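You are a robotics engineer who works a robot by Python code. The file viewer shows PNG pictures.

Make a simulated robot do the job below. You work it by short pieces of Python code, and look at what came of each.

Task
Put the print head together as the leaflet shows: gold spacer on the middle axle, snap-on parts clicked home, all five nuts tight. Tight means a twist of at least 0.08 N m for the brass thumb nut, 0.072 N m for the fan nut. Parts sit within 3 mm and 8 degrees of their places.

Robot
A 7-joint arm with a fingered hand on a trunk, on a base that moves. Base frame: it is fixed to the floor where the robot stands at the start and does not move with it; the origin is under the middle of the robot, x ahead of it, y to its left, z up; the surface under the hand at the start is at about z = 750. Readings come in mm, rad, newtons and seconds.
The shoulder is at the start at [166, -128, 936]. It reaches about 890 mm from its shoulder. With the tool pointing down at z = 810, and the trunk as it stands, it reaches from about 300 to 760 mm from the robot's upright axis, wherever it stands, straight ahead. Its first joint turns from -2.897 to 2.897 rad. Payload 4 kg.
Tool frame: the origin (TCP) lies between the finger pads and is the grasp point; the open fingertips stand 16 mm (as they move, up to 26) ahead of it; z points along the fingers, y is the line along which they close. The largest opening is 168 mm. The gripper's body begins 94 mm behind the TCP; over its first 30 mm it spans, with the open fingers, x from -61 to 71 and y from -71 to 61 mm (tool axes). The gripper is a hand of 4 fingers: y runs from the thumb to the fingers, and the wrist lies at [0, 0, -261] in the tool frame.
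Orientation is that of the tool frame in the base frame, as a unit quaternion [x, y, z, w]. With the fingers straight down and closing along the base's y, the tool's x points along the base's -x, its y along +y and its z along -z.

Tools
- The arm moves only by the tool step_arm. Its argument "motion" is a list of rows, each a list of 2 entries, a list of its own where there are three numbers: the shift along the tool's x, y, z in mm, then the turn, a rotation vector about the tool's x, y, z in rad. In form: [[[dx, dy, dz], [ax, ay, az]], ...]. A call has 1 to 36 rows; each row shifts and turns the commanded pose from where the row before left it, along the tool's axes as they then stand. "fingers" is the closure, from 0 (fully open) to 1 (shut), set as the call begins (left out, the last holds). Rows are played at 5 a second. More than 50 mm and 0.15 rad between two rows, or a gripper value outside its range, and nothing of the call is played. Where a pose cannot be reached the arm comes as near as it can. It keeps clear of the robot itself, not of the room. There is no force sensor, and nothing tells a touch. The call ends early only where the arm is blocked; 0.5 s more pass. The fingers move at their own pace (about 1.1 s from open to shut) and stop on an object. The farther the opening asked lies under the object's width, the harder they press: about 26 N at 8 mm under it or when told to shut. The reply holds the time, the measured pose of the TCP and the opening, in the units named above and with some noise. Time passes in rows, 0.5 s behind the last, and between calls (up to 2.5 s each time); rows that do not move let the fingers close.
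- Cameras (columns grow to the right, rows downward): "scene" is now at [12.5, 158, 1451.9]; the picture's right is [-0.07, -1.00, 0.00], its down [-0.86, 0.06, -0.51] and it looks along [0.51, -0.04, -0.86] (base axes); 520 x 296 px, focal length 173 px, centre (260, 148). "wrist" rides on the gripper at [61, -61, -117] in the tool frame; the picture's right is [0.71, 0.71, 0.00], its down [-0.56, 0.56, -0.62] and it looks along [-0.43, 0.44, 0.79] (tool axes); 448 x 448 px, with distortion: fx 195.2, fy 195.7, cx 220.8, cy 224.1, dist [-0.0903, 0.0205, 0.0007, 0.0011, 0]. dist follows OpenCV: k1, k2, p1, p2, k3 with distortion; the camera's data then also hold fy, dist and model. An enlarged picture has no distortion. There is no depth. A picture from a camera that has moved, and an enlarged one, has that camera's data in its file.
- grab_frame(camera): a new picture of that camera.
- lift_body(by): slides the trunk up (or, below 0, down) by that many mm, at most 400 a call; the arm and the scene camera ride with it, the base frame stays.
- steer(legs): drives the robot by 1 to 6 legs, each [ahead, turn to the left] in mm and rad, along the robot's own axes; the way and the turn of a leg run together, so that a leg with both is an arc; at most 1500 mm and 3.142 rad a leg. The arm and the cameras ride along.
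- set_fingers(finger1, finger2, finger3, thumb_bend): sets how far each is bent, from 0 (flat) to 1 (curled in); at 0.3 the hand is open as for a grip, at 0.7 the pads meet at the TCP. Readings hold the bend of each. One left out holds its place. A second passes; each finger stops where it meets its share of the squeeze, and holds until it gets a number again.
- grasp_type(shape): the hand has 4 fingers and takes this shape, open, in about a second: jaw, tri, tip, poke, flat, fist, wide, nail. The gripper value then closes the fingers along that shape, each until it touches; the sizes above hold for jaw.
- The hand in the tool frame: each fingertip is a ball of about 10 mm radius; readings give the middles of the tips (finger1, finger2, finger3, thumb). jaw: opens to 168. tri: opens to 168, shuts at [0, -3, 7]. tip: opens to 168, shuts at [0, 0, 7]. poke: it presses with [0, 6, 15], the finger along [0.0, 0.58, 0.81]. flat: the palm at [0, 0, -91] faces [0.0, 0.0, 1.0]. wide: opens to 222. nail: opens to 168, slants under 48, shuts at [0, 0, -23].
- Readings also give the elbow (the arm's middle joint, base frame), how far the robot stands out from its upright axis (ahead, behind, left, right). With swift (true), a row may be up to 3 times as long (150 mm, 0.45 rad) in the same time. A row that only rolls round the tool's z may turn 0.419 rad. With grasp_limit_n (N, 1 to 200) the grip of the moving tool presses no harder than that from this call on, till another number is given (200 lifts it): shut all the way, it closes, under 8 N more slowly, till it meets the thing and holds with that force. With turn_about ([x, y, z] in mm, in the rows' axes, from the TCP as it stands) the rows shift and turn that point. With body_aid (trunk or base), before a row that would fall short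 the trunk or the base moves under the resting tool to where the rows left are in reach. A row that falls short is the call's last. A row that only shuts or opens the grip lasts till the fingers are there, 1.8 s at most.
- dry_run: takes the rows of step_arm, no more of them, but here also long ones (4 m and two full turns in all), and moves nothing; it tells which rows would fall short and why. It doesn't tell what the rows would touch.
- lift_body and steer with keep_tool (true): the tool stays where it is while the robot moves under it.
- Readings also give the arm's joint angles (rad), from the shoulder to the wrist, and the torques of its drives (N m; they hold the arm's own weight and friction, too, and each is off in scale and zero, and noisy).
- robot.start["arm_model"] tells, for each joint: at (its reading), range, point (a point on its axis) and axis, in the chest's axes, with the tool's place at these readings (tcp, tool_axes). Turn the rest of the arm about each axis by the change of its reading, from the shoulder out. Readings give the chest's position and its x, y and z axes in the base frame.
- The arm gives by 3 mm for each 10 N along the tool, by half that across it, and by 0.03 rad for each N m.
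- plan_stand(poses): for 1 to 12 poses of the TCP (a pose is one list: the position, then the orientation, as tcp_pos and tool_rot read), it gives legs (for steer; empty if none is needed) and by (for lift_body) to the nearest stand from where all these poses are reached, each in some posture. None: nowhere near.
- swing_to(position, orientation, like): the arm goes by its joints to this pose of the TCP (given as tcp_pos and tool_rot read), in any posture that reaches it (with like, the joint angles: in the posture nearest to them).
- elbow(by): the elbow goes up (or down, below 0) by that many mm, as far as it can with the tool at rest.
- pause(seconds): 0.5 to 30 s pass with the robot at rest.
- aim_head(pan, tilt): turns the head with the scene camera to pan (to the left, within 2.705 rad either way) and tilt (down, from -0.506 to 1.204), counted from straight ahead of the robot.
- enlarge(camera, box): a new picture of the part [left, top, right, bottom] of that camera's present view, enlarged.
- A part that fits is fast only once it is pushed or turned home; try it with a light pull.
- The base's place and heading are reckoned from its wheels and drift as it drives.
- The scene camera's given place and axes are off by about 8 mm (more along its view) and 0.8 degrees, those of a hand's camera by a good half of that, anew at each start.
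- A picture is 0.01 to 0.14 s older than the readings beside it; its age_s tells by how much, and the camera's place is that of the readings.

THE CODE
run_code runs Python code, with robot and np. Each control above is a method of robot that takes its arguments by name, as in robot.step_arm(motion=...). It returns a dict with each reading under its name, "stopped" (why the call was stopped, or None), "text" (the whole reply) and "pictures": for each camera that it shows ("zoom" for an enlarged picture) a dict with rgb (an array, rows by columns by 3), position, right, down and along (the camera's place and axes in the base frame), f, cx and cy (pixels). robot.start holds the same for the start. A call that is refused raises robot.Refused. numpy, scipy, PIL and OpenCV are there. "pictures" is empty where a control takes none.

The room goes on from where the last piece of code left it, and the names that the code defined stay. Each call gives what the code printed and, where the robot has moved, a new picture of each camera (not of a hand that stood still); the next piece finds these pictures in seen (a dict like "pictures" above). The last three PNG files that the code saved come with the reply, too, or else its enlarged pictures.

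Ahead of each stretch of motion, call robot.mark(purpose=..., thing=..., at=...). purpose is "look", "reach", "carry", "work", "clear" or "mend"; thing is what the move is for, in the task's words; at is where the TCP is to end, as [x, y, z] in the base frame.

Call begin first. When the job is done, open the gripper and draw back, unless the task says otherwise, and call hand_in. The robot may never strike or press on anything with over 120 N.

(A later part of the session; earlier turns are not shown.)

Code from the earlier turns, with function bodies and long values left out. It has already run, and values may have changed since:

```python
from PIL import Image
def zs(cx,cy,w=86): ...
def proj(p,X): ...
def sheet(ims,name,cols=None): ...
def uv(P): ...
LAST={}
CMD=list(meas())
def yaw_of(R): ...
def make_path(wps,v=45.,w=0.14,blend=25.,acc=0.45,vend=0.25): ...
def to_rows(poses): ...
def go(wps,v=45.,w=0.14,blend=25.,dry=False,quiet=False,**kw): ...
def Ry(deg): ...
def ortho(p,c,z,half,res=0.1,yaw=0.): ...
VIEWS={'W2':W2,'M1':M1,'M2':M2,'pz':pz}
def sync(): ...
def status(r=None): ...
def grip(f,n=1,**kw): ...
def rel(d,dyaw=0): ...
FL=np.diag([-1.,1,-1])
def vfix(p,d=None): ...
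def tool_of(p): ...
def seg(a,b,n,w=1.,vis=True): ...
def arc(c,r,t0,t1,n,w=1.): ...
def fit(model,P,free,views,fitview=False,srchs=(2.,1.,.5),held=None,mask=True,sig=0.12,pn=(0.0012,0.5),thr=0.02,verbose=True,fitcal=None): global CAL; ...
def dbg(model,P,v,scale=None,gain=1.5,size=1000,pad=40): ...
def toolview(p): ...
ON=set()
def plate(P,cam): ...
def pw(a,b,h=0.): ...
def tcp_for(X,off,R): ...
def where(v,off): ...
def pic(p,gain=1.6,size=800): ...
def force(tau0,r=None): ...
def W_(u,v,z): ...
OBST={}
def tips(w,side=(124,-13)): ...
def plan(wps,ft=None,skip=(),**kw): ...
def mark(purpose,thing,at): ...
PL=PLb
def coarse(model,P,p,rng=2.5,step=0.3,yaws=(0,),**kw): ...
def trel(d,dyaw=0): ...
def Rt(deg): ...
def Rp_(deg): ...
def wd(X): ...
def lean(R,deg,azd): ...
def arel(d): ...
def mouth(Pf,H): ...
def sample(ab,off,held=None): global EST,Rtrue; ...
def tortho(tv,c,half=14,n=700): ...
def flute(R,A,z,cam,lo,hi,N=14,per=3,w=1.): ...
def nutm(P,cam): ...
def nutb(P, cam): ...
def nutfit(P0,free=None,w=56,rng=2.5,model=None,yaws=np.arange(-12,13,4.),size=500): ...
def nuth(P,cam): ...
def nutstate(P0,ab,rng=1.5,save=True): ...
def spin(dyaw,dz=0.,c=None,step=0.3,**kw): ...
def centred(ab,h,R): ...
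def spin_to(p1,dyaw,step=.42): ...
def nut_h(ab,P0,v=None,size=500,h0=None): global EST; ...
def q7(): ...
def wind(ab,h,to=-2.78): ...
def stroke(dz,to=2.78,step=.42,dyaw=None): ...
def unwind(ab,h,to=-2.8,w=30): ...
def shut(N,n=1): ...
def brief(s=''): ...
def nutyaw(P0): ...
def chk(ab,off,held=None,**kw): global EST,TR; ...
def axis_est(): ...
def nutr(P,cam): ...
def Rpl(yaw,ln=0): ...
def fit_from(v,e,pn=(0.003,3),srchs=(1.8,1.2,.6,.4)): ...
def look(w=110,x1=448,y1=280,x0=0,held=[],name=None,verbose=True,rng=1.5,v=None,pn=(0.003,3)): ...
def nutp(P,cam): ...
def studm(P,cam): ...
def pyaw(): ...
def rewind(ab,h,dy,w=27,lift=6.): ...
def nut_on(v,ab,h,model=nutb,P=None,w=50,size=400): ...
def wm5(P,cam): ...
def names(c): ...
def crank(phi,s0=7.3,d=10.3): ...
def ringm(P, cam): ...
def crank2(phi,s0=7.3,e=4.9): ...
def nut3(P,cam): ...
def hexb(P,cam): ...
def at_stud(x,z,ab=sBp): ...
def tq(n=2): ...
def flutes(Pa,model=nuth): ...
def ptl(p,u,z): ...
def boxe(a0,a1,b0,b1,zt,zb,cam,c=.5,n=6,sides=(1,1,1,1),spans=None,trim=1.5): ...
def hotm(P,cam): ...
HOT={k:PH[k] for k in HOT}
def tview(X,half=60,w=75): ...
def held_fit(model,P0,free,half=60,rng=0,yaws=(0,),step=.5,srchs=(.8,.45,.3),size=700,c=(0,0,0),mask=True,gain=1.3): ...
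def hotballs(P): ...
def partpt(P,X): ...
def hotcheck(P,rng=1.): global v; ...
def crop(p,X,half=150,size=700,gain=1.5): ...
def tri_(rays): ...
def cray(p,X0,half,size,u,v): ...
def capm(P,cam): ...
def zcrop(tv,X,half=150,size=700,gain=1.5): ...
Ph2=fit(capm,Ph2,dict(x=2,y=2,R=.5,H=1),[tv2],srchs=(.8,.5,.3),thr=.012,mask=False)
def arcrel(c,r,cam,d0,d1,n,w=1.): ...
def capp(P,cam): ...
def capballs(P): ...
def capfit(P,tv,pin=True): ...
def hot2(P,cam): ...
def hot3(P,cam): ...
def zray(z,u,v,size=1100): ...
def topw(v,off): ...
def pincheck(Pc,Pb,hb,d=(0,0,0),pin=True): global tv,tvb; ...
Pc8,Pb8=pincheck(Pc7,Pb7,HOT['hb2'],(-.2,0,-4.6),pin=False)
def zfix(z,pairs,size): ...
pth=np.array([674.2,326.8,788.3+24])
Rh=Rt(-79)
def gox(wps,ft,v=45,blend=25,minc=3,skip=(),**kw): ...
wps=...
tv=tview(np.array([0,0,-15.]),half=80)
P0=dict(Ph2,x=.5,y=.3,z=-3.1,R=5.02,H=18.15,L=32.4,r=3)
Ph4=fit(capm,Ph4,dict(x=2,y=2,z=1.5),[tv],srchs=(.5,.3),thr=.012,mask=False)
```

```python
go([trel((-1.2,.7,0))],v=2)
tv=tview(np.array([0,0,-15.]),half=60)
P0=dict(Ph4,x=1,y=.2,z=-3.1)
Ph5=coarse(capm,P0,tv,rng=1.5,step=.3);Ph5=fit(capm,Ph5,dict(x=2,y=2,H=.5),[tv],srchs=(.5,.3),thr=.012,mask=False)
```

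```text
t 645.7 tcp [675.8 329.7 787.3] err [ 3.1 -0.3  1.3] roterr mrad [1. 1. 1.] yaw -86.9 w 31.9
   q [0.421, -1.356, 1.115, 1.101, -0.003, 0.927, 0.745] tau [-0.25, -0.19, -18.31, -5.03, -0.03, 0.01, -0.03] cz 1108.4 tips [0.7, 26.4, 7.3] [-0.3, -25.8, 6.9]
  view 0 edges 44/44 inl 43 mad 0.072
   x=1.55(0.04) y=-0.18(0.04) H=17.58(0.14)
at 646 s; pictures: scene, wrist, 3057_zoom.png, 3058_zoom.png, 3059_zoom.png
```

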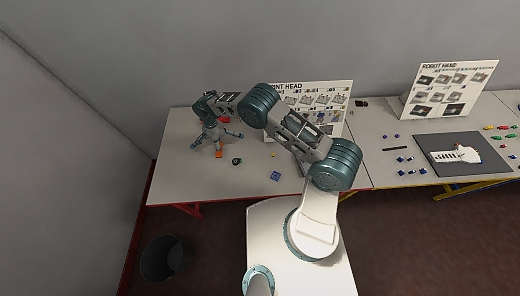

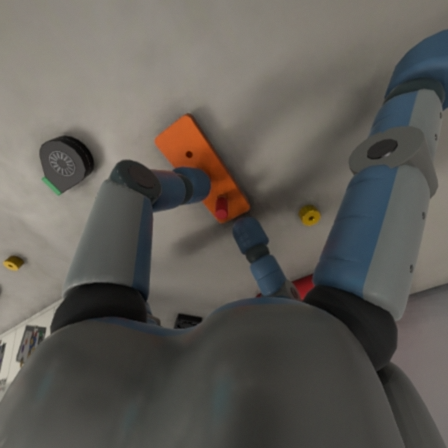

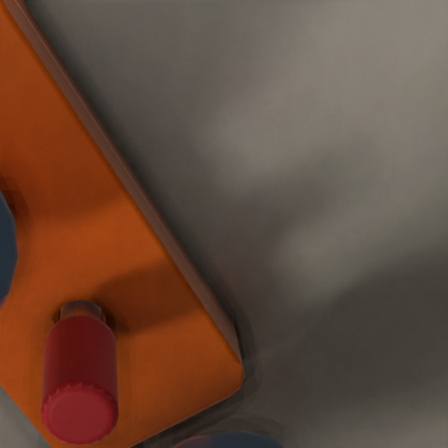

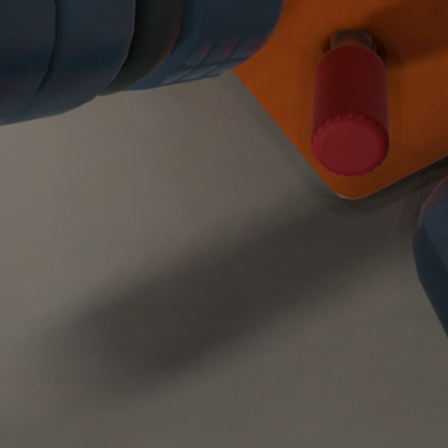

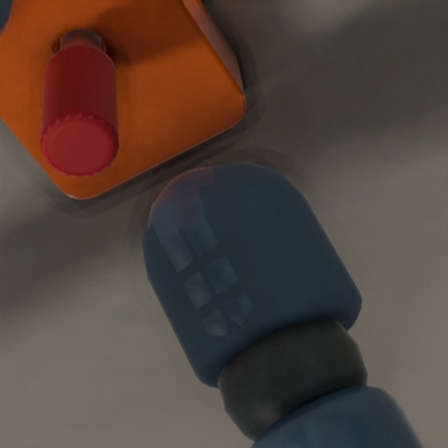

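```python
r=shut(4,2);status(r)
mark('carry','heater cartridge',pw(-93.5,8.6,37))
go([rel((0,0,22))],v=6)
tv=tview(np.array([0,0,-18.]),half=55)
Ph6=capfit(dict(Ph5,x=1.2,y=.2,z=-2.9,H=17.9,L=32.4,r=3,pin=1,a0=25,t0=20),tv)
dbg(capp,Ph6,tv,size=1000,pad=60).save('a.png')
```

```text
t 647.7 tcp [675.7 329.8 787.3] err [ 3.  -0.2  1.3] roterr mrad [1. 1. 1.] yaw -86.9 w 3.5
   q [0.421, -1.358, 1.115, 1.101, -0.003, 0.927, 0.745] tau [0.28, -0.61, -18.59, -5.08, -0.02, -0.07, -0.07] cz 1108.4 tips [0.2, 13.8, 7.0] [0.3, -9.8, 7.5]
t 649.2 tcp [674.  329.5 808. ] err [ 1.3 -0.5  0. ] roterr mrad [1. 1. 1.] yaw -86.9 w 3.9
   q [0.428, -1.363, 1.065, 1.117, -0.003, 0.962, 0.745] tau [0.03, -0.34, -18.63, -4.99, -0.11, 0.03, 0.01] cz 1108.4 tips [0.2, 13.8, 7.0] [0.3, -9.8, 7.5]
  view 0 edges 30/30 inl 29 mad 0.027
   x=1.63(0.06) y=2.17(0.08) rx=-2.50(0.70) ry=-0.28(0.39)
  tip [  1.79   0.76 -35.27]
  view 0 edges 37/38 inl 35 mad 0.032
   x=1.62(0.05) y=2.23(0.07) rx=-2.84(0.36) ry=-0.28(0.24)
  tip [  1.78   0.62 -35.26]
at 649 s; pictures: scene, wrist, a.png
```

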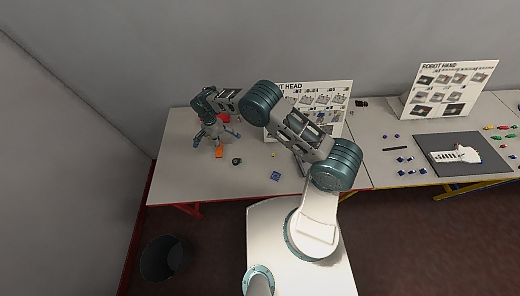

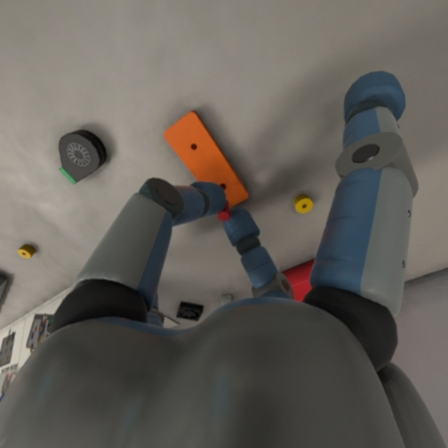

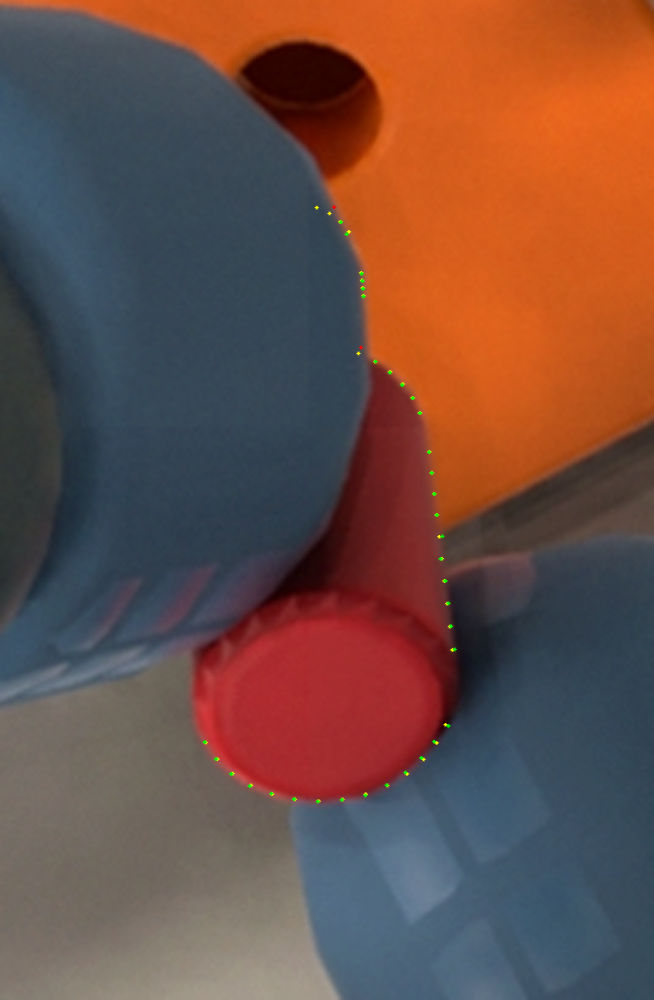

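```python
OBST.pop('heater',None)
tipo=partpt(Ph6,(0,0,-32.4));Rg=Rp_(-90);EST=np.array([1.8,2.3,1.5]);ph=tcp_for(pw(-93.5,8.6,12.1+5),tipo,Rg)-EST;print(ph)
wps=[rel((-3,-8,22)),(np.array([560,150,850.]),Rg),(np.array([435,-70,848.]),Rg),(ph+[0,1,12],Rg),(ph,Rg)]
print(plan(wps+[(ph-[0,0,16],Rg)],ft=tips(24),blend=22))
if gox(wps,LAST['fingertips'],v=36,blend=22):
    tv=tview(np.array([0,0,-18.]),half=55);Ph7=capfit(Ph6,tv,pin=False)
    v=look(w=90,y1=330,held=capballs(Ph7),rng=2,name='h4');print(where(v,partpt(Ph7,(0,0,-32.4))))
    s=proj(seen['scene'],pw(-93.7,8.5,20));z=zs(s[0],s[1]+1.3,18)
    sheet([dbg(capp,Ph7,tv,size=800,pad=80),dbg(plate,PL,v,size=1000),pic(z,1.6,1000)],'a.png',2)
```

```text
[ 404.271 -135.251  824.765]
clear {'ik': (-0.0, 49), 'arm-leaf': (212.9, 12), 'hand-leaf': (70.1, 8), 'wall': (261.6, 0), 'table': (39.3, 49), 'sF': (9.9, 49), 'therm': (8.4, 48), 'sink': (3.3, 49), 'block': (3.7, 49)} q [ 1.69 -1.7   0.44  2.39 -0.    0.32 -0.19]
({'ik': (-0.0, 49), 'arm-leaf': (212.9, 12), 'hand-leaf': (70.1, 8), 'wall': (261.6, 0), 'table': (39.3, 49), 'sF': (9.9, 49), 'therm': (8.4, 48), 'sink': (3.3, 49), 'block': (3.7, 49)}, array([ 1.693, -1.701,  0.438,  2.389, -0.   ,  0.315, -0.189]))
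clear {'ik': (-0.0, 48), 'arm-leaf': (212.9, 12), 'hand-leaf': (73.5, 9), 'wall': (265.8, 0), 'table': (43.0, 0), 'therm': (6.1, 48)} q [ 1.7  -1.7   0.37  2.39 -0.    0.37 -0.19]
t 653.2 tcp [ 406.1 -136.2  825.4] err [ 1.8 -0.9  0.6] roterr mrad [ 4.  2. -2.] yaw -86.9 w 3.2
   q [1.684, -1.693, 0.358, 2.398, -0.002, 0.387, -0.185] tau [0.47, -0.68, -9.67, -2.45, 0.01, -0.09, 0.02] cz 1104.3 tips [0.2, 13.8, 7.0] [0.3, -9.8, 7.5]
  view 0 edges 30/30 inl 30 mad 0.030
   x=1.79(0.06) y=1.61(0.08) rx=2.16(0.63) ry=-0.04(0.39)
  tip [  1.82   2.82 -35.28]
view 0 edges 94/194 inl 76 mad 0.081 d [-0.6 -2.6  0.3] [ 3.27 -1.7  -0.67] sd [0.36 0.3  0.12] | starts [74, 57, 76, 76, 52]
  tool in plate [-94.08  10.3   51.39] tilt mrad [-3.5  1.7] yaw -90.31 true-read [ 0.   3.2 -0.1] true-CMD [1.8 2.2 0.5]
[-91.392   8.527  16.096]
at 653 s; pictures: scene, wrist, a.png
```

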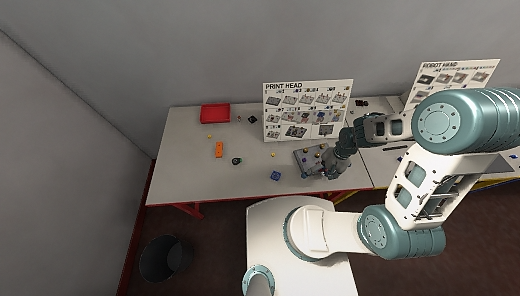

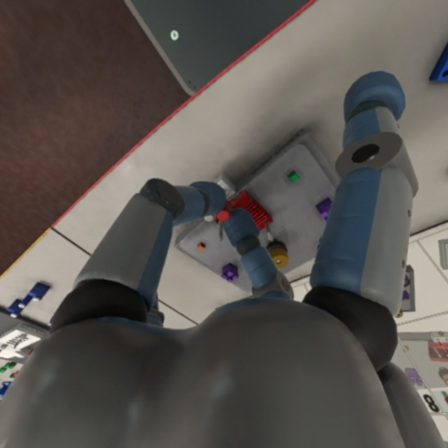

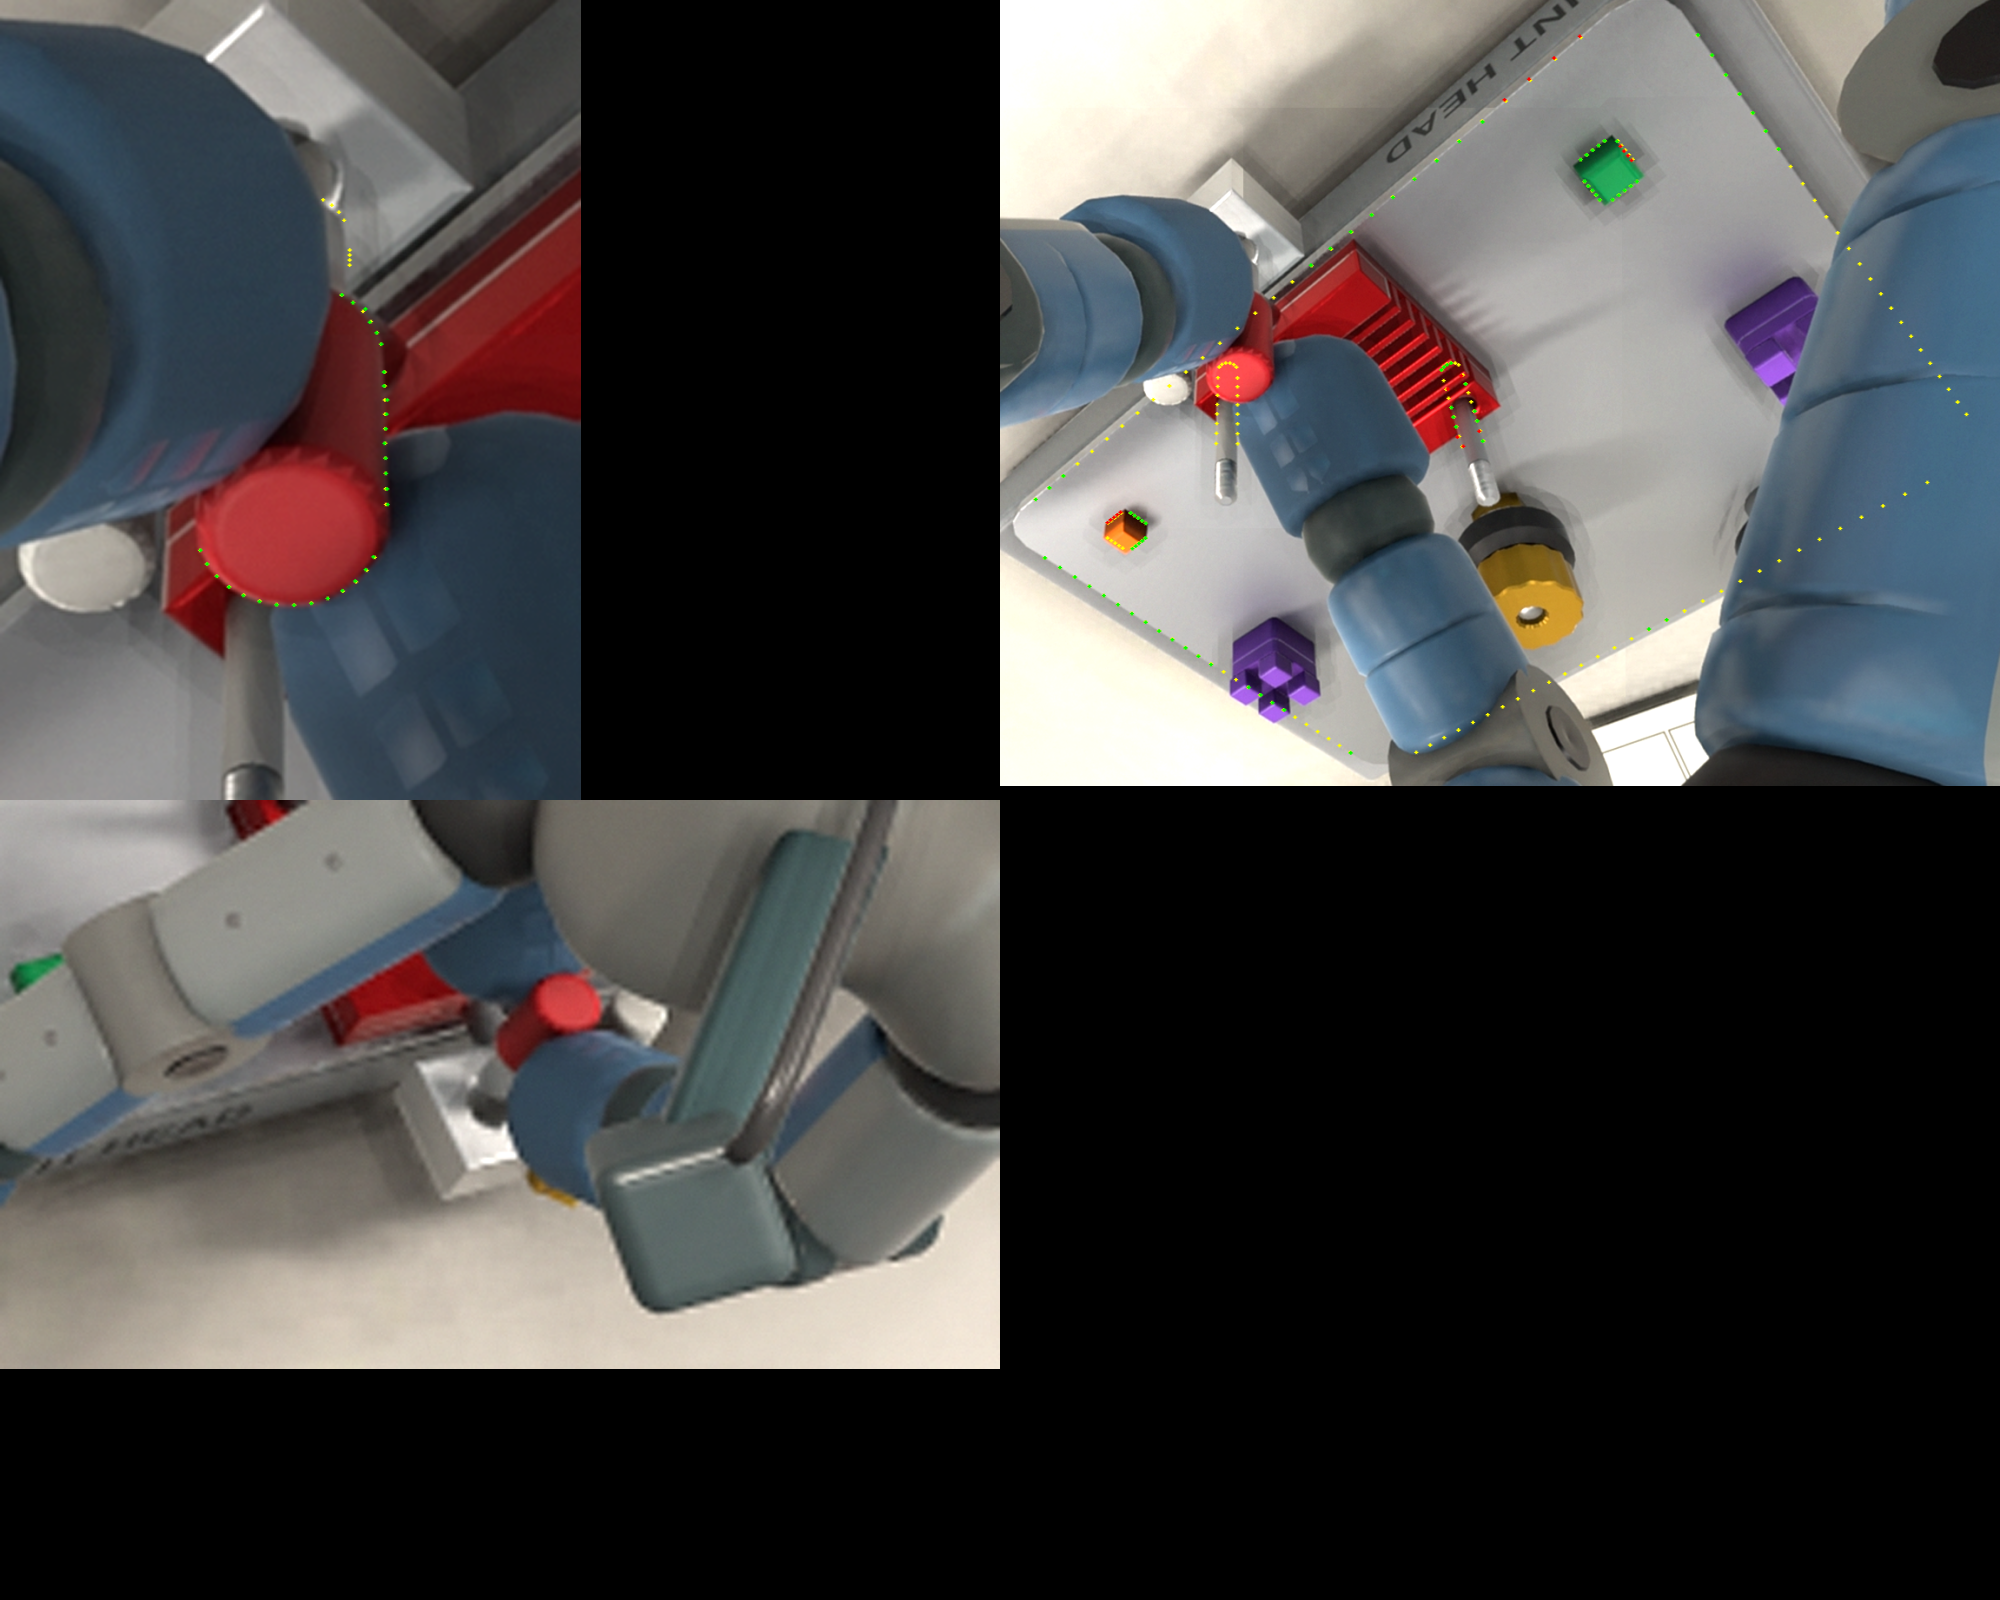

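```python
Ph7=capfit(dict(Ph7,t0=35,a0=30),tv,pin=True)
t,R=tool_of(v);Rf=R@FL;X=Rf.T@(pw(-54.6,.4,12.1)-t);yw=PL['yaw']-yaw_of(R)
def hot4(P,cam):
    S,H=P['S'],P['H'];a0,a1,B=P['a0'],P['a1'],P['B']
    E=[seg((-S+1,S-.1,-H+.1),(-S+8,S-.1,-H+.1),5),seg((S-8,S-.1,-H+.1),(S-1,S-.1,-H+.1),5),seg((-S+.1,8,-H+.1),(-S+.1,S-1,-H+.1),6),seg((S-.1,11,-.1),(S-.1,S-1,-.1),4)]
    E+=[seg((a0+1,B-.1,-H+.1),(a1-1,B-.1,-H+.1),8),seg((a0+1,B-.1,-.1),(a1-1,B-.1,-.1),8),seg((a1-.1,7,-.1),(a1-.1,B-1,-.1),6),seg((a0+.1,11,-.1),(a0+.1,B-1,-.1),4),seg((a0+.1,9,-H+.1),(a0+.1,B-1,-H+.1),4)]
    E.append(arcrel((P['ha'],P['hb1'],0),P['r2'],cam,-100,-10,6))
    return E
tvb=tview(X,half=75);tvb['held']=capballs(Ph7)
Pb=fit(hot4,dict(HOT,x=X[0],y=X[1],z=X[2],yaw=yw,rx=0,ry=0),dict(x=1,y=1,z=.2,yaw=.02),[tvb],srchs=(.9,.5,.3),mask=False)
h=partpt(Pb,(HOT['ha'],HOT['hb1'],0));print(X,'hole in tool',h,'in plate',where(v,h),'hole-tip',h-partpt(Ph7,(0,0,-32.4)))
sheet([dbg(capp,Ph7,tv,size=900,pad=50),dbg(hot4,Pb,tvb,size=1100)],'a.png')
```

```text
  view 0 edges 30/30 inl 30 mad 0.029
   x=1.79(0.06) y=1.58(0.07) rx=2.45(0.64) ry=-0.17(0.38)
  tip [  1.88   2.97 -35.27]
  view 0 edges 37/38 inl 35 mad 0.055
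   x=1.72(0.05) y=1.64(0.06) rx=1.85(0.30) ry=-0.63(0.19)
  tip [  2.08   2.69 -35.28]
  view 0 edges 48/56 inl 36 mad 0.050
   x=9.49(0.07) y=39.67(0.09) z=-39.19(0.18) yaw=89.41(0.07)
[  9.751  39.674 -39.129] hole in tool [  0.944   0.813 -39.19 ] in plate [-93.412   9.418  12.191] hole-tip [-1.133 -1.878 -3.909]
at 653 s; pictures: none, as the robot has not moved
```

View /workdir/runs/start0/a.png

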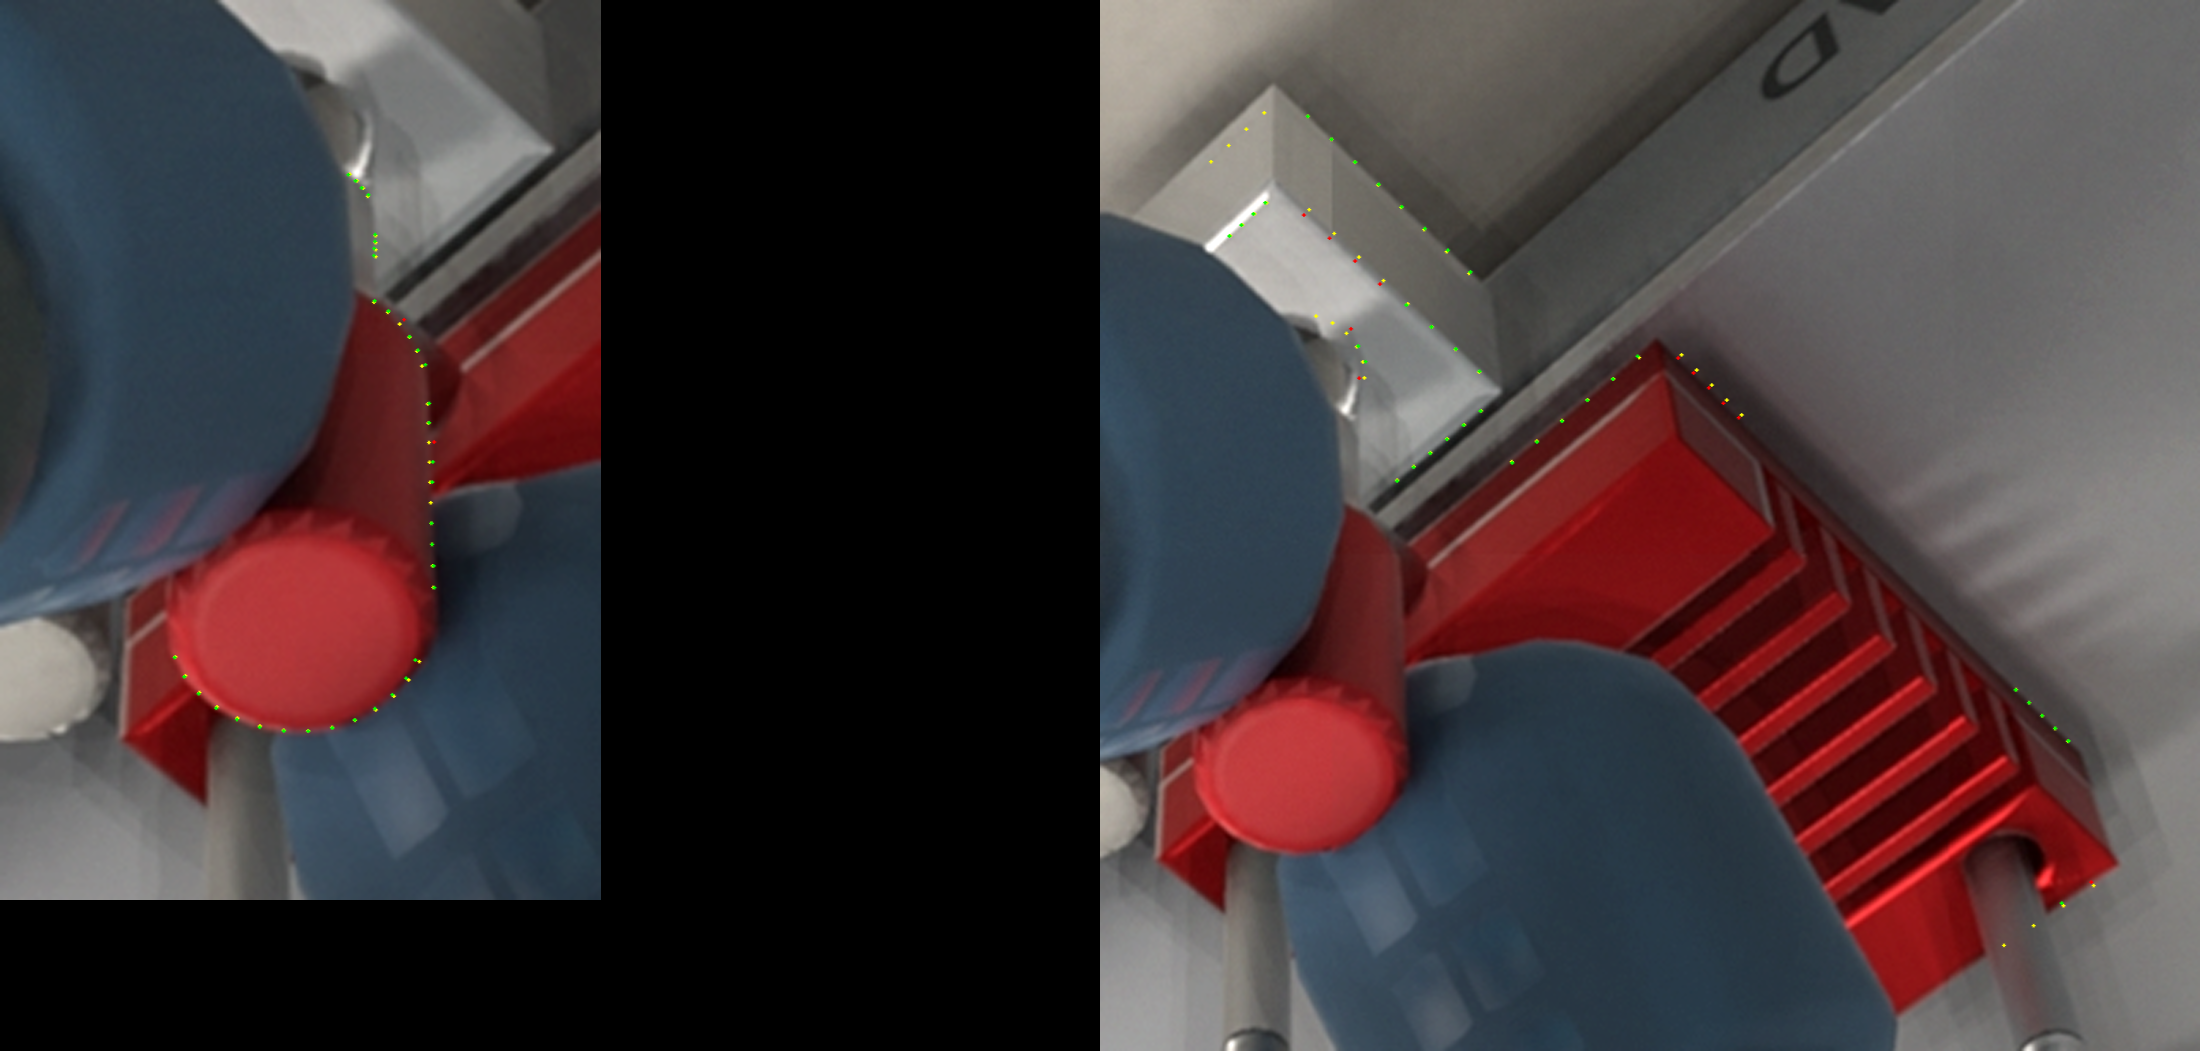

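```python
def hot5(P,cam):
    S,H=P['S'],P['H'];a0,a1,B=P['a0'],P['a1'],P['B']
    E=[seg((-S+1,S-.1,-H+.1),(-S+8,S-.1,-H+.1),5),seg((S-8,S-.1,-H+.1),(S-1,S-.1,-H+.1),5),seg((-S+.1,8,-H+.1),(-S+.1,S-1,-H+.1),6),seg((S-.1,15,-.1),(S-.1,S-1,-.1),3)]
    E+=[seg((a0+1,B-.2,-.1),(a1-1,B-.2,-.1),8),seg((a1-.1,7,-.1),(a1-.1,B-1,-.1),6),seg((a0+.1,11,-.1),(a0+.1,B-1,-.1),4)]
    return E
def hcheck(Ph,Pb,d,pin=True):
    global tv,tvb,v
    tv=tview(np.array([0,0,-18.]),half=55);Ph=capfit(Ph,tv,pin)
    P0=dict(Pb,x=Pb['x']-d[0],y=Pb['y']-d[1],z=Pb['z']-d[2])
    v=look(w=90,y1=330,held=capballs(Ph),rng=1.5);t,R=tool_of(v);X=(R@FL).T@(pw(-54.6,.5,12.1)-t);P0.update(x=X[0],y=X[1],z=X[2])
    tvb=tview(X,half=75);Pb=fit(hot5,P0,dict(x=1,y=1,z=.15,yaw=.02),[tvb],srchs=(.7,.5,.3),mask=False)
    h=partpt(Pb,(HOT['ha'],HOT['hb1'],0));tp=partpt(Ph,(0,0,-32.4));print('hole',h.round(2),where(v,h).round(2),'hole-tip',(h-tp).round(2))
    sheet([dbg(capp,Ph,tv,size=800,pad=80),dbg(hot5,Pb,tvb,size=900)],'a.png');return Ph,Pb
ON=set(ON)|{'sB','sF'} if not isinstance(ON,list) else ON+['sB','sF']
TR=np.array([0,3,0.])
go([trel((-.7,-2.,-1.3))],v=3)
Ph8,Pb8=hcheck(Ph7,Pb,(-.7,-2,-1.3))
```

```text
t 654.1 tcp [ 404.  -137.3  823.5] err [ 1.8 -2.6  0. ] roterr mrad [ 1.  1. -2.] yaw -86.9 w 3.2
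   q [1.775, -1.777, 0.401, 2.344, 0.0, 0.398, -0.194] tau [0.0, -0.3, -10.65, -2.65, -0.17, 0.04, -0.09] cz 1109.4 tips [0.2, 13.8, 7.0] [0.3, -9.8, 7.5]
  view 0 edges 30/30 inl 30 mad 0.031
   x=1.82(0.06) y=1.63(0.08) rx=1.82(0.65) ry=-0.10(0.37)
  tip [  1.87   2.66 -35.28]
  view 0 edges 37/38 inl 36 mad 0.042
   x=1.82(0.06) y=1.70(0.06) rx=0.99(0.36) ry=0.02(0.29)
  tip [  1.81   2.27 -35.3 ]
view 0 edges 79/150 inl 58 mad 0.045 d [ 1.2 -1.5 -0.7] [ 3.51 -2.22 -1.37] sd [0.44 0.31 0.12] | starts [58, 58, 58, 41, 41]
  tool in plate [-96.08  11.01  50.03] tilt mrad [-4.5  0.8] yaw -90.17 true-read [0.1 4.9 0.4] true-CMD [1.8 2.2 0.5]
  view 0 edges 37/37 inl 30 mad 0.073
   x=10.38(0.06) y=41.79(0.08) z=-37.84(0.14) yaw=89.58(0.09)
hole [  1.95   2.91 -37.84] [-93.35   9.08  12.17] hole-tip [ 0.14  0.64 -2.55]
at 654 s; pictures: scene, wrist, a.png
```

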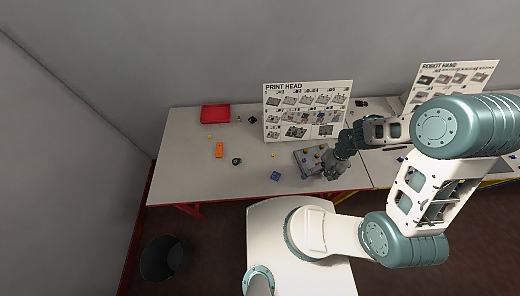

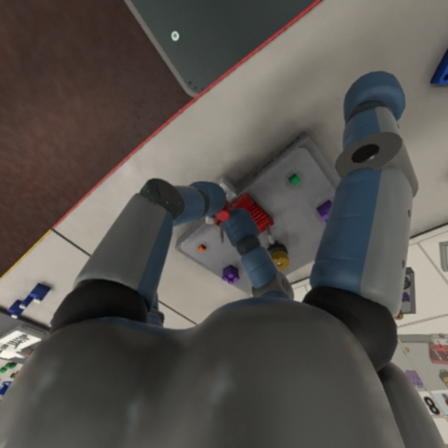

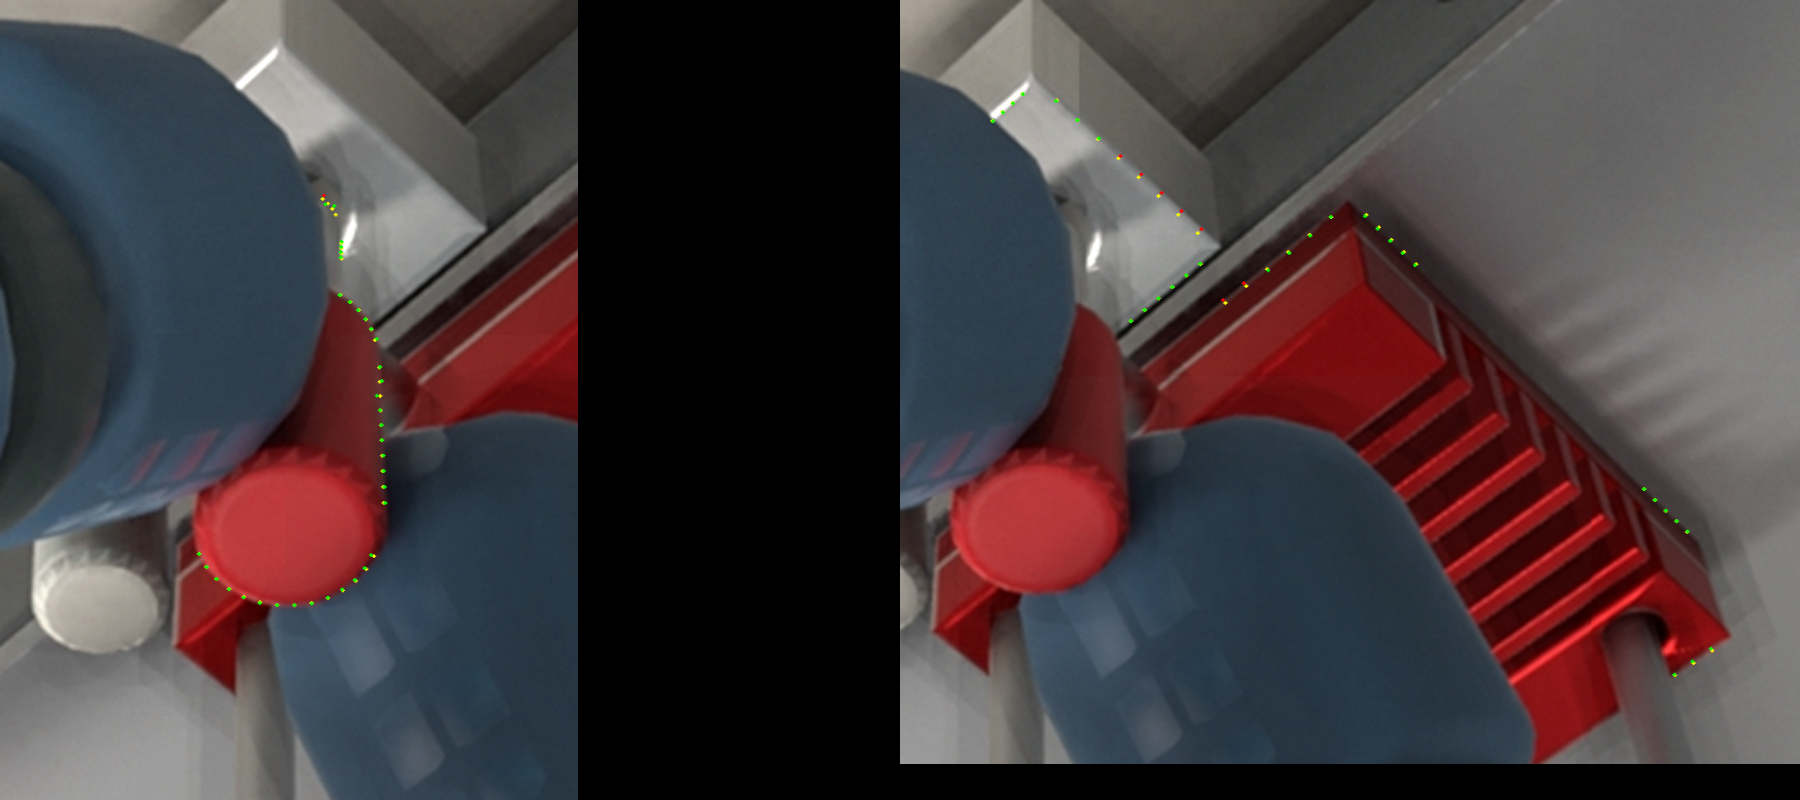

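```python
tau0=np.array(LAST['joint torques'])
go([trel((.1,.4,-.8)),trel((.1,.4,-5.6))],v=.8,blend=0);print(force(tau0))
Ph9,Pb9=hcheck(Ph8,Pb8,(.1,.4,-5.6),pin=False)
```

```text
t 655.9 tcp [ 403.9 -135.4  817.3] err [ 1.3 -0.7 -0.6] roterr mrad [ 1.  1. -2.] yaw -86.9 w 3.2
   q [1.772, -1.772, 0.424, 2.344, 0.0, 0.377, -0.194] tau [-0.04, -0.76, -10.52, -2.55, -0.04, 0.04, -0.05] cz 1109.4 tips [0.2, 13.8, 7.0] [0.3, -9.8, 7.5]
[-0.041 -0.296 -0.545]
  view 0 edges 30/30 inl 30 mad 0.031
   x=1.78(0.06) y=1.66(0.08) rx=1.61(0.67) ry=-0.40(0.40)
  tip [  2.01   2.57 -35.29]
view 0 edges 75/150 inl 61 mad 0.108 d [ 1.  -1.3 -0.4] [ 2.29 -0.63  1.68] sd [0.34 0.37 0.16] | starts [55, 55, 55, 61, 55]
  tool in plate [-94.58   8.82  42.17] tilt mrad [-3.8  1.3] yaw -90.24 true-read [ 1.8  0.9 -1.2] true-CMD [ 3.1  0.2 -1.8]
  view 0 edges 24/37 inl 21 mad 0.087
   x=8.17(0.10) y=40.38(0.09) z=-29.89(0.15) yaw=90.69(0.14)
hole [  0.49   1.34 -29.89] [-93.35   8.36  12.27] hole-tip [-1.52 -1.22  5.39]
at 656 s; pictures: scene, wrist, a.png
```

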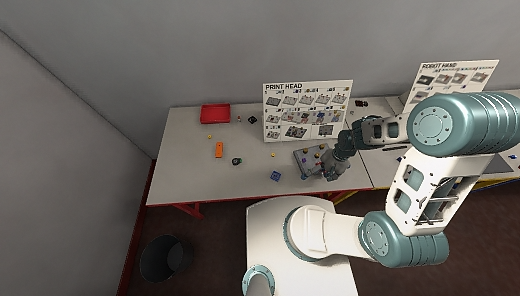

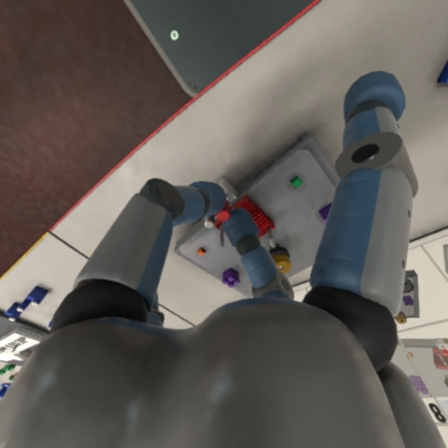

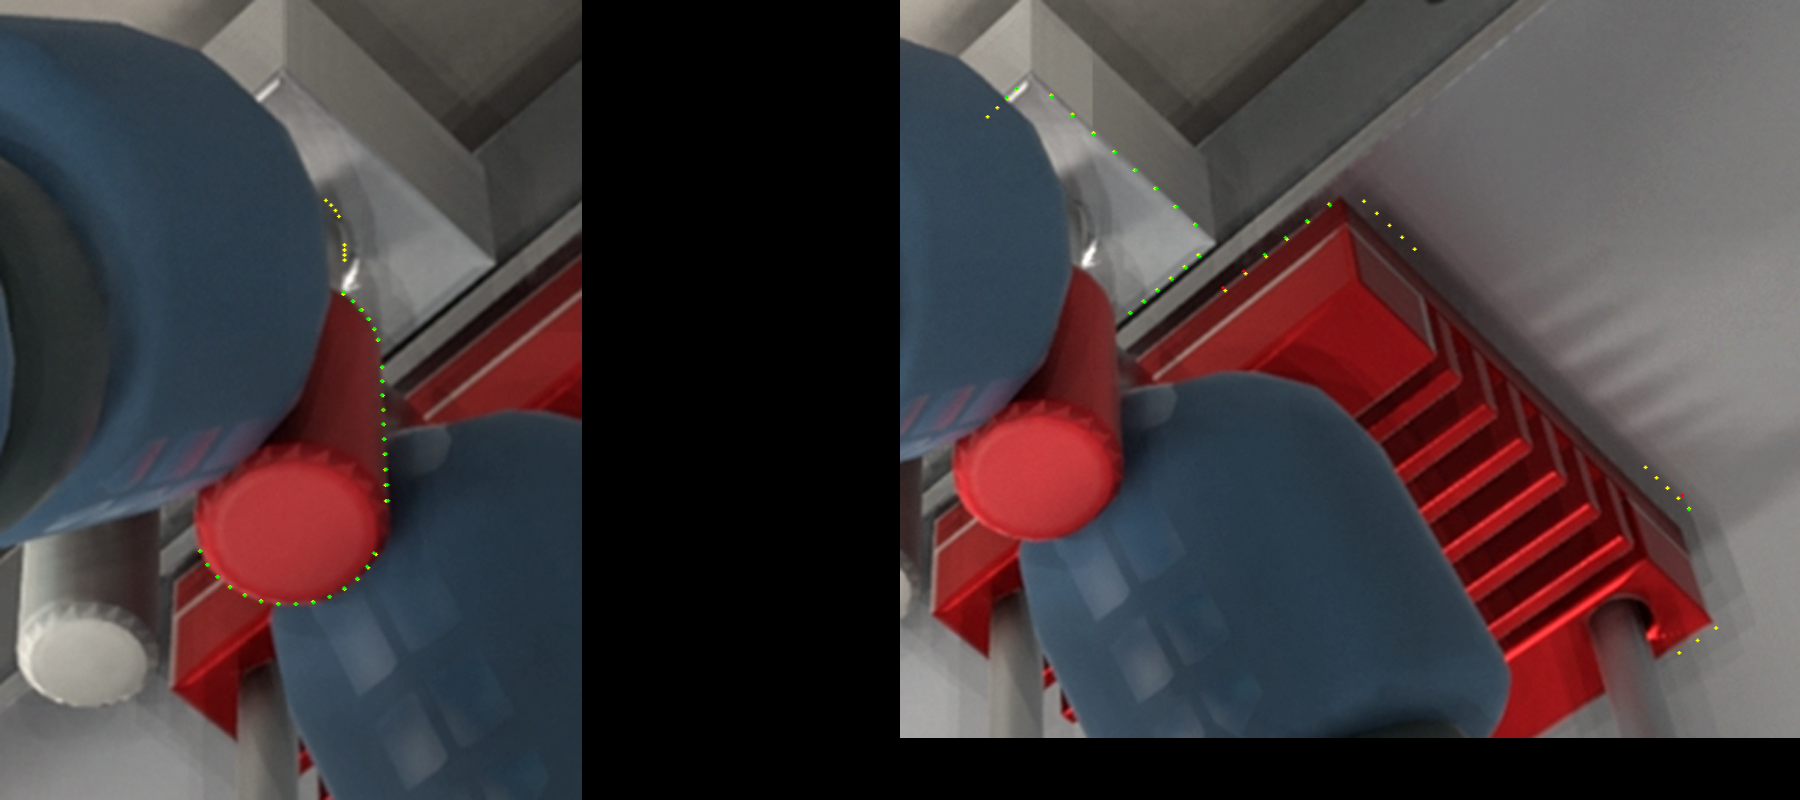

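```python
tau0=np.array(LAST['joint torques'])
go([trel((0,0,-7.0))],v=1.6,blend=0);print(force(tau0))
tv=tview(np.array([0,0,-18.]),half=55);Ph10=capfit(Ph9,tv,False)
mark('clear','heater cartridge',CMD[0]+[0,0,40])
grip(1-24/168,1,grasp_limit_n=200)
go([rel((0,0,24.))],v=12)
v=look(w=80,y1=330,rng=1.5,name='h11')
tv=toolview(v);t,R=tool_of(v);Rf=R@FL;ims=[]
for P,b in ((Ph10,8.8),(Pc8,-8.6)):
    X=Rf.T@(pw(-93.5,b,33.8)-t)
    Q=coarse(capm,dict(P,x=X[0],y=X[1],z=X[2],rx=0,ry=0,pin=0),tv,rng=2,step=.4);Q=fit(capm,Q,dict(x=2,y=2,rx=.08,ry=.08),[tv],srchs=(.8,.5,.3),thr=.012,mask=False)
    print(where(v,partpt(Q,(0,0,0))),where(v,partpt(Q,(0,0,-22))));ims.append(dbg(capm,Q,tv,size=800,pad=130))
sheet(ims,'a.png')
```

```text
t 657.4 tcp [ 404.4 -133.6  811.7] err [1.8 1.1 0.8] roterr mrad [ 1.  1. -2.] yaw -86.9 w 3.2
   q [1.768, -1.772, 0.449, 2.344, 0.0, 0.351, -0.188] tau [-0.34, -0.99, -10.36, -2.1, -0.06, -0.06, 0.01] cz 1109.4 tips [0.2, 13.8, 7.0] [0.3, -9.8, 7.5]
[ 0.235  0.099 -1.773]
  view 0 edges 30/30 inl 29 mad 0.045
   x=1.62(0.06) y=1.62(0.08) rx=2.37(0.73) ry=-2.27(0.41)
  tip [  2.9    2.96 -35.25]
t 658.8 tcp [ 404.2 -133.5  811.7] err [1.6 1.2 0.8] roterr mrad [ 1.  1. -2.] yaw -86.9 w 23.7
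   q [1.768, -1.772, 0.449, 2.344, 0.0, 0.351, -0.19] tau [0.04, -0.41, -10.47, -2.55, -0.04, -0.01, -0.05] cz 1109.4 tips [0.7, 22.0, 7.5] [0.0, -21.2, 6.4]
t 660.0 tcp [ 403.1 -135.3  835.3] err [ 0.5 -0.6  0.4] roterr mrad [ 0.  0. -5.] yaw -87.1 w 23.7
   q [1.765, -1.766, 0.356, 2.354, 0.0, 0.433, -0.192] tau [0.14, -0.43, -9.79, -2.86, -0.07, -0.04, -0.04] cz 1109.4 tips [0.7, 22.0, 7.5] [0.0, -21.2, 6.4]
view 0 edges 95/150 inl 68 mad 0.055 d [ 3.  -5.7 -4.1] [ 4.43  0.15 -0.97] sd [0.43 0.39 0.1 ] | starts [68, 68, 64, 68, 56]
  tool in plate [-95.26  11.21  61.72] tilt mrad [-8.5 -1.9] yaw -90.31 true-read [1.8 3.1 0.3] true-CMD [2.2 2.6 0.8]
  view 0 edges 43/44 inl 43 mad 0.041
   x=2.31(0.06) y=1.66(0.06) rx=0.89(0.31) ry=-0.27(0.31)
[-93.846   8.832  33.803] [-93.691   8.684  11.804]
  view 0 edges 32/44 inl 31 mad 0.030
   x=19.14(0.06) y=1.54(0.06) rx=0.24(0.66) ry=-0.23(0.51)
[-94.056  -7.994  33.804] [-94.15   -8.124  11.804]
at 660 s; pictures: scene, wrist, a.png
```

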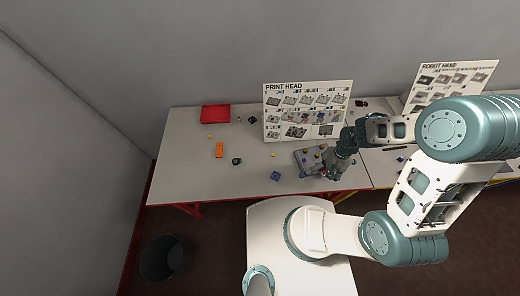

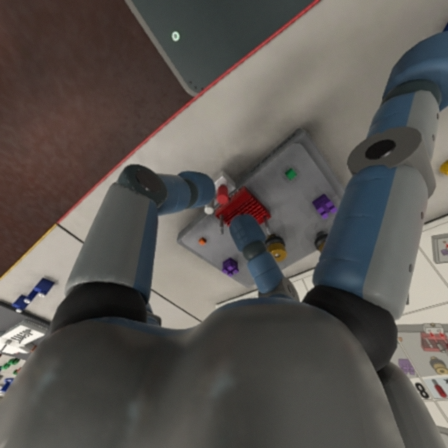

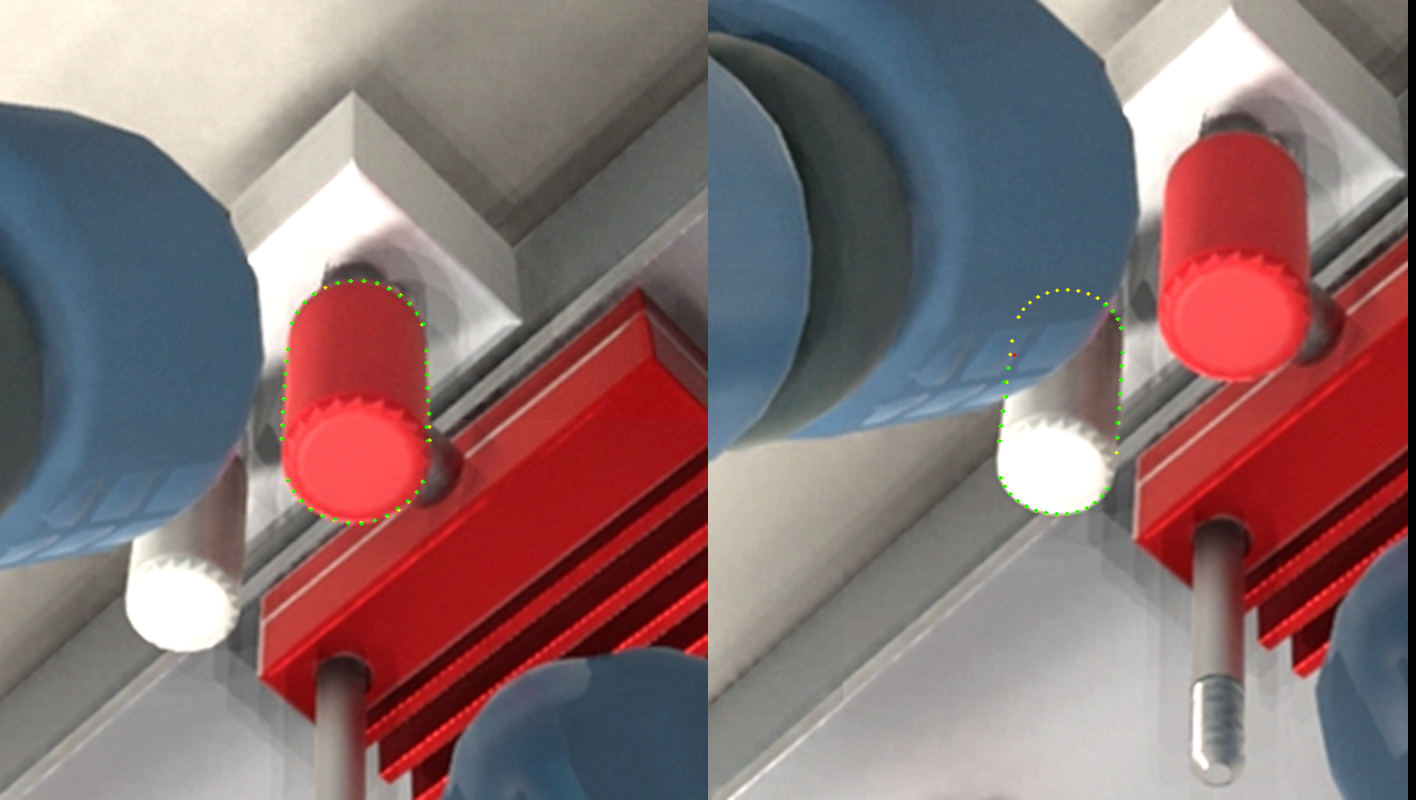

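```python
OBST['heater']=(*pw(-93.7,8.8)[:2],5,808);OBST['therm']=(*pw(-93.9,-8.3)[:2],4.1,808)
def fanm(P,cam):
    S,H,c=P['S'],P['H'],P.get('cr',3.)
    sp=[(c+.5,2*S-c-.5)] if not P.get('held') else [(c+.5,9),(2*S-9,2*S-c-.5)]
    E=boxe(-S,S,-S,S,0,-H,cam,spans=[sp]*4,n=10)
    for sx in(-1,1):
        for sy in(-1,1): E.append(arc((sx*P['d'],sy*P['d'],0),P['r'],0,2*np.pi,10))
    return E
p=VIEWS['far'];Pf=dict(x=817,y=126,z=760,yaw=0,rx=0,ry=0,S=20,H=10,d=16,r=2.4)
o=ortho(vfix(p),(817,126),760,35,res=.1);sheet([Image.fromarray(np.clip(o*2.5,0,255).astype(np.uint8))],'a.png')
Pf=coarse(fanm,Pf,vfix(p),rng=3,step=1,yaws=np.arange(-45,45,3));Pf=fit(fanm,Pf,dict(x=3,y=3,yaw=.1,S=1,H=2,d=.5,r=.3),[p],srchs=(1.5,.8,.4),mask=False)
sheet([Image.fromarray(np.clip(o*2.5,0,255).astype(np.uint8)),dbg(fanm,Pf,p,size=800,gain=2.5)],'a.png');print(uv(np.array([Pf['x'],Pf['y'],0])))
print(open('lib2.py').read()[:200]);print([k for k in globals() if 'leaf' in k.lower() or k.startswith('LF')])
```

```text
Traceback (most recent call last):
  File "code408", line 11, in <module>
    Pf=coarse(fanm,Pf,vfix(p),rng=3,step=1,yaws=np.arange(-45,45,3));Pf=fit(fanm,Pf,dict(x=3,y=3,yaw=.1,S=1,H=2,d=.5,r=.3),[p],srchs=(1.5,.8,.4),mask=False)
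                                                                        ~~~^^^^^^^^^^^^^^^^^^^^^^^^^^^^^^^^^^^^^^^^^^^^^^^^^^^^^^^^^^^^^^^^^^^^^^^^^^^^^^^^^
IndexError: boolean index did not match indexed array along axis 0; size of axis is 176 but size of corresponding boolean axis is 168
at 660 s; pictures: a.png
```

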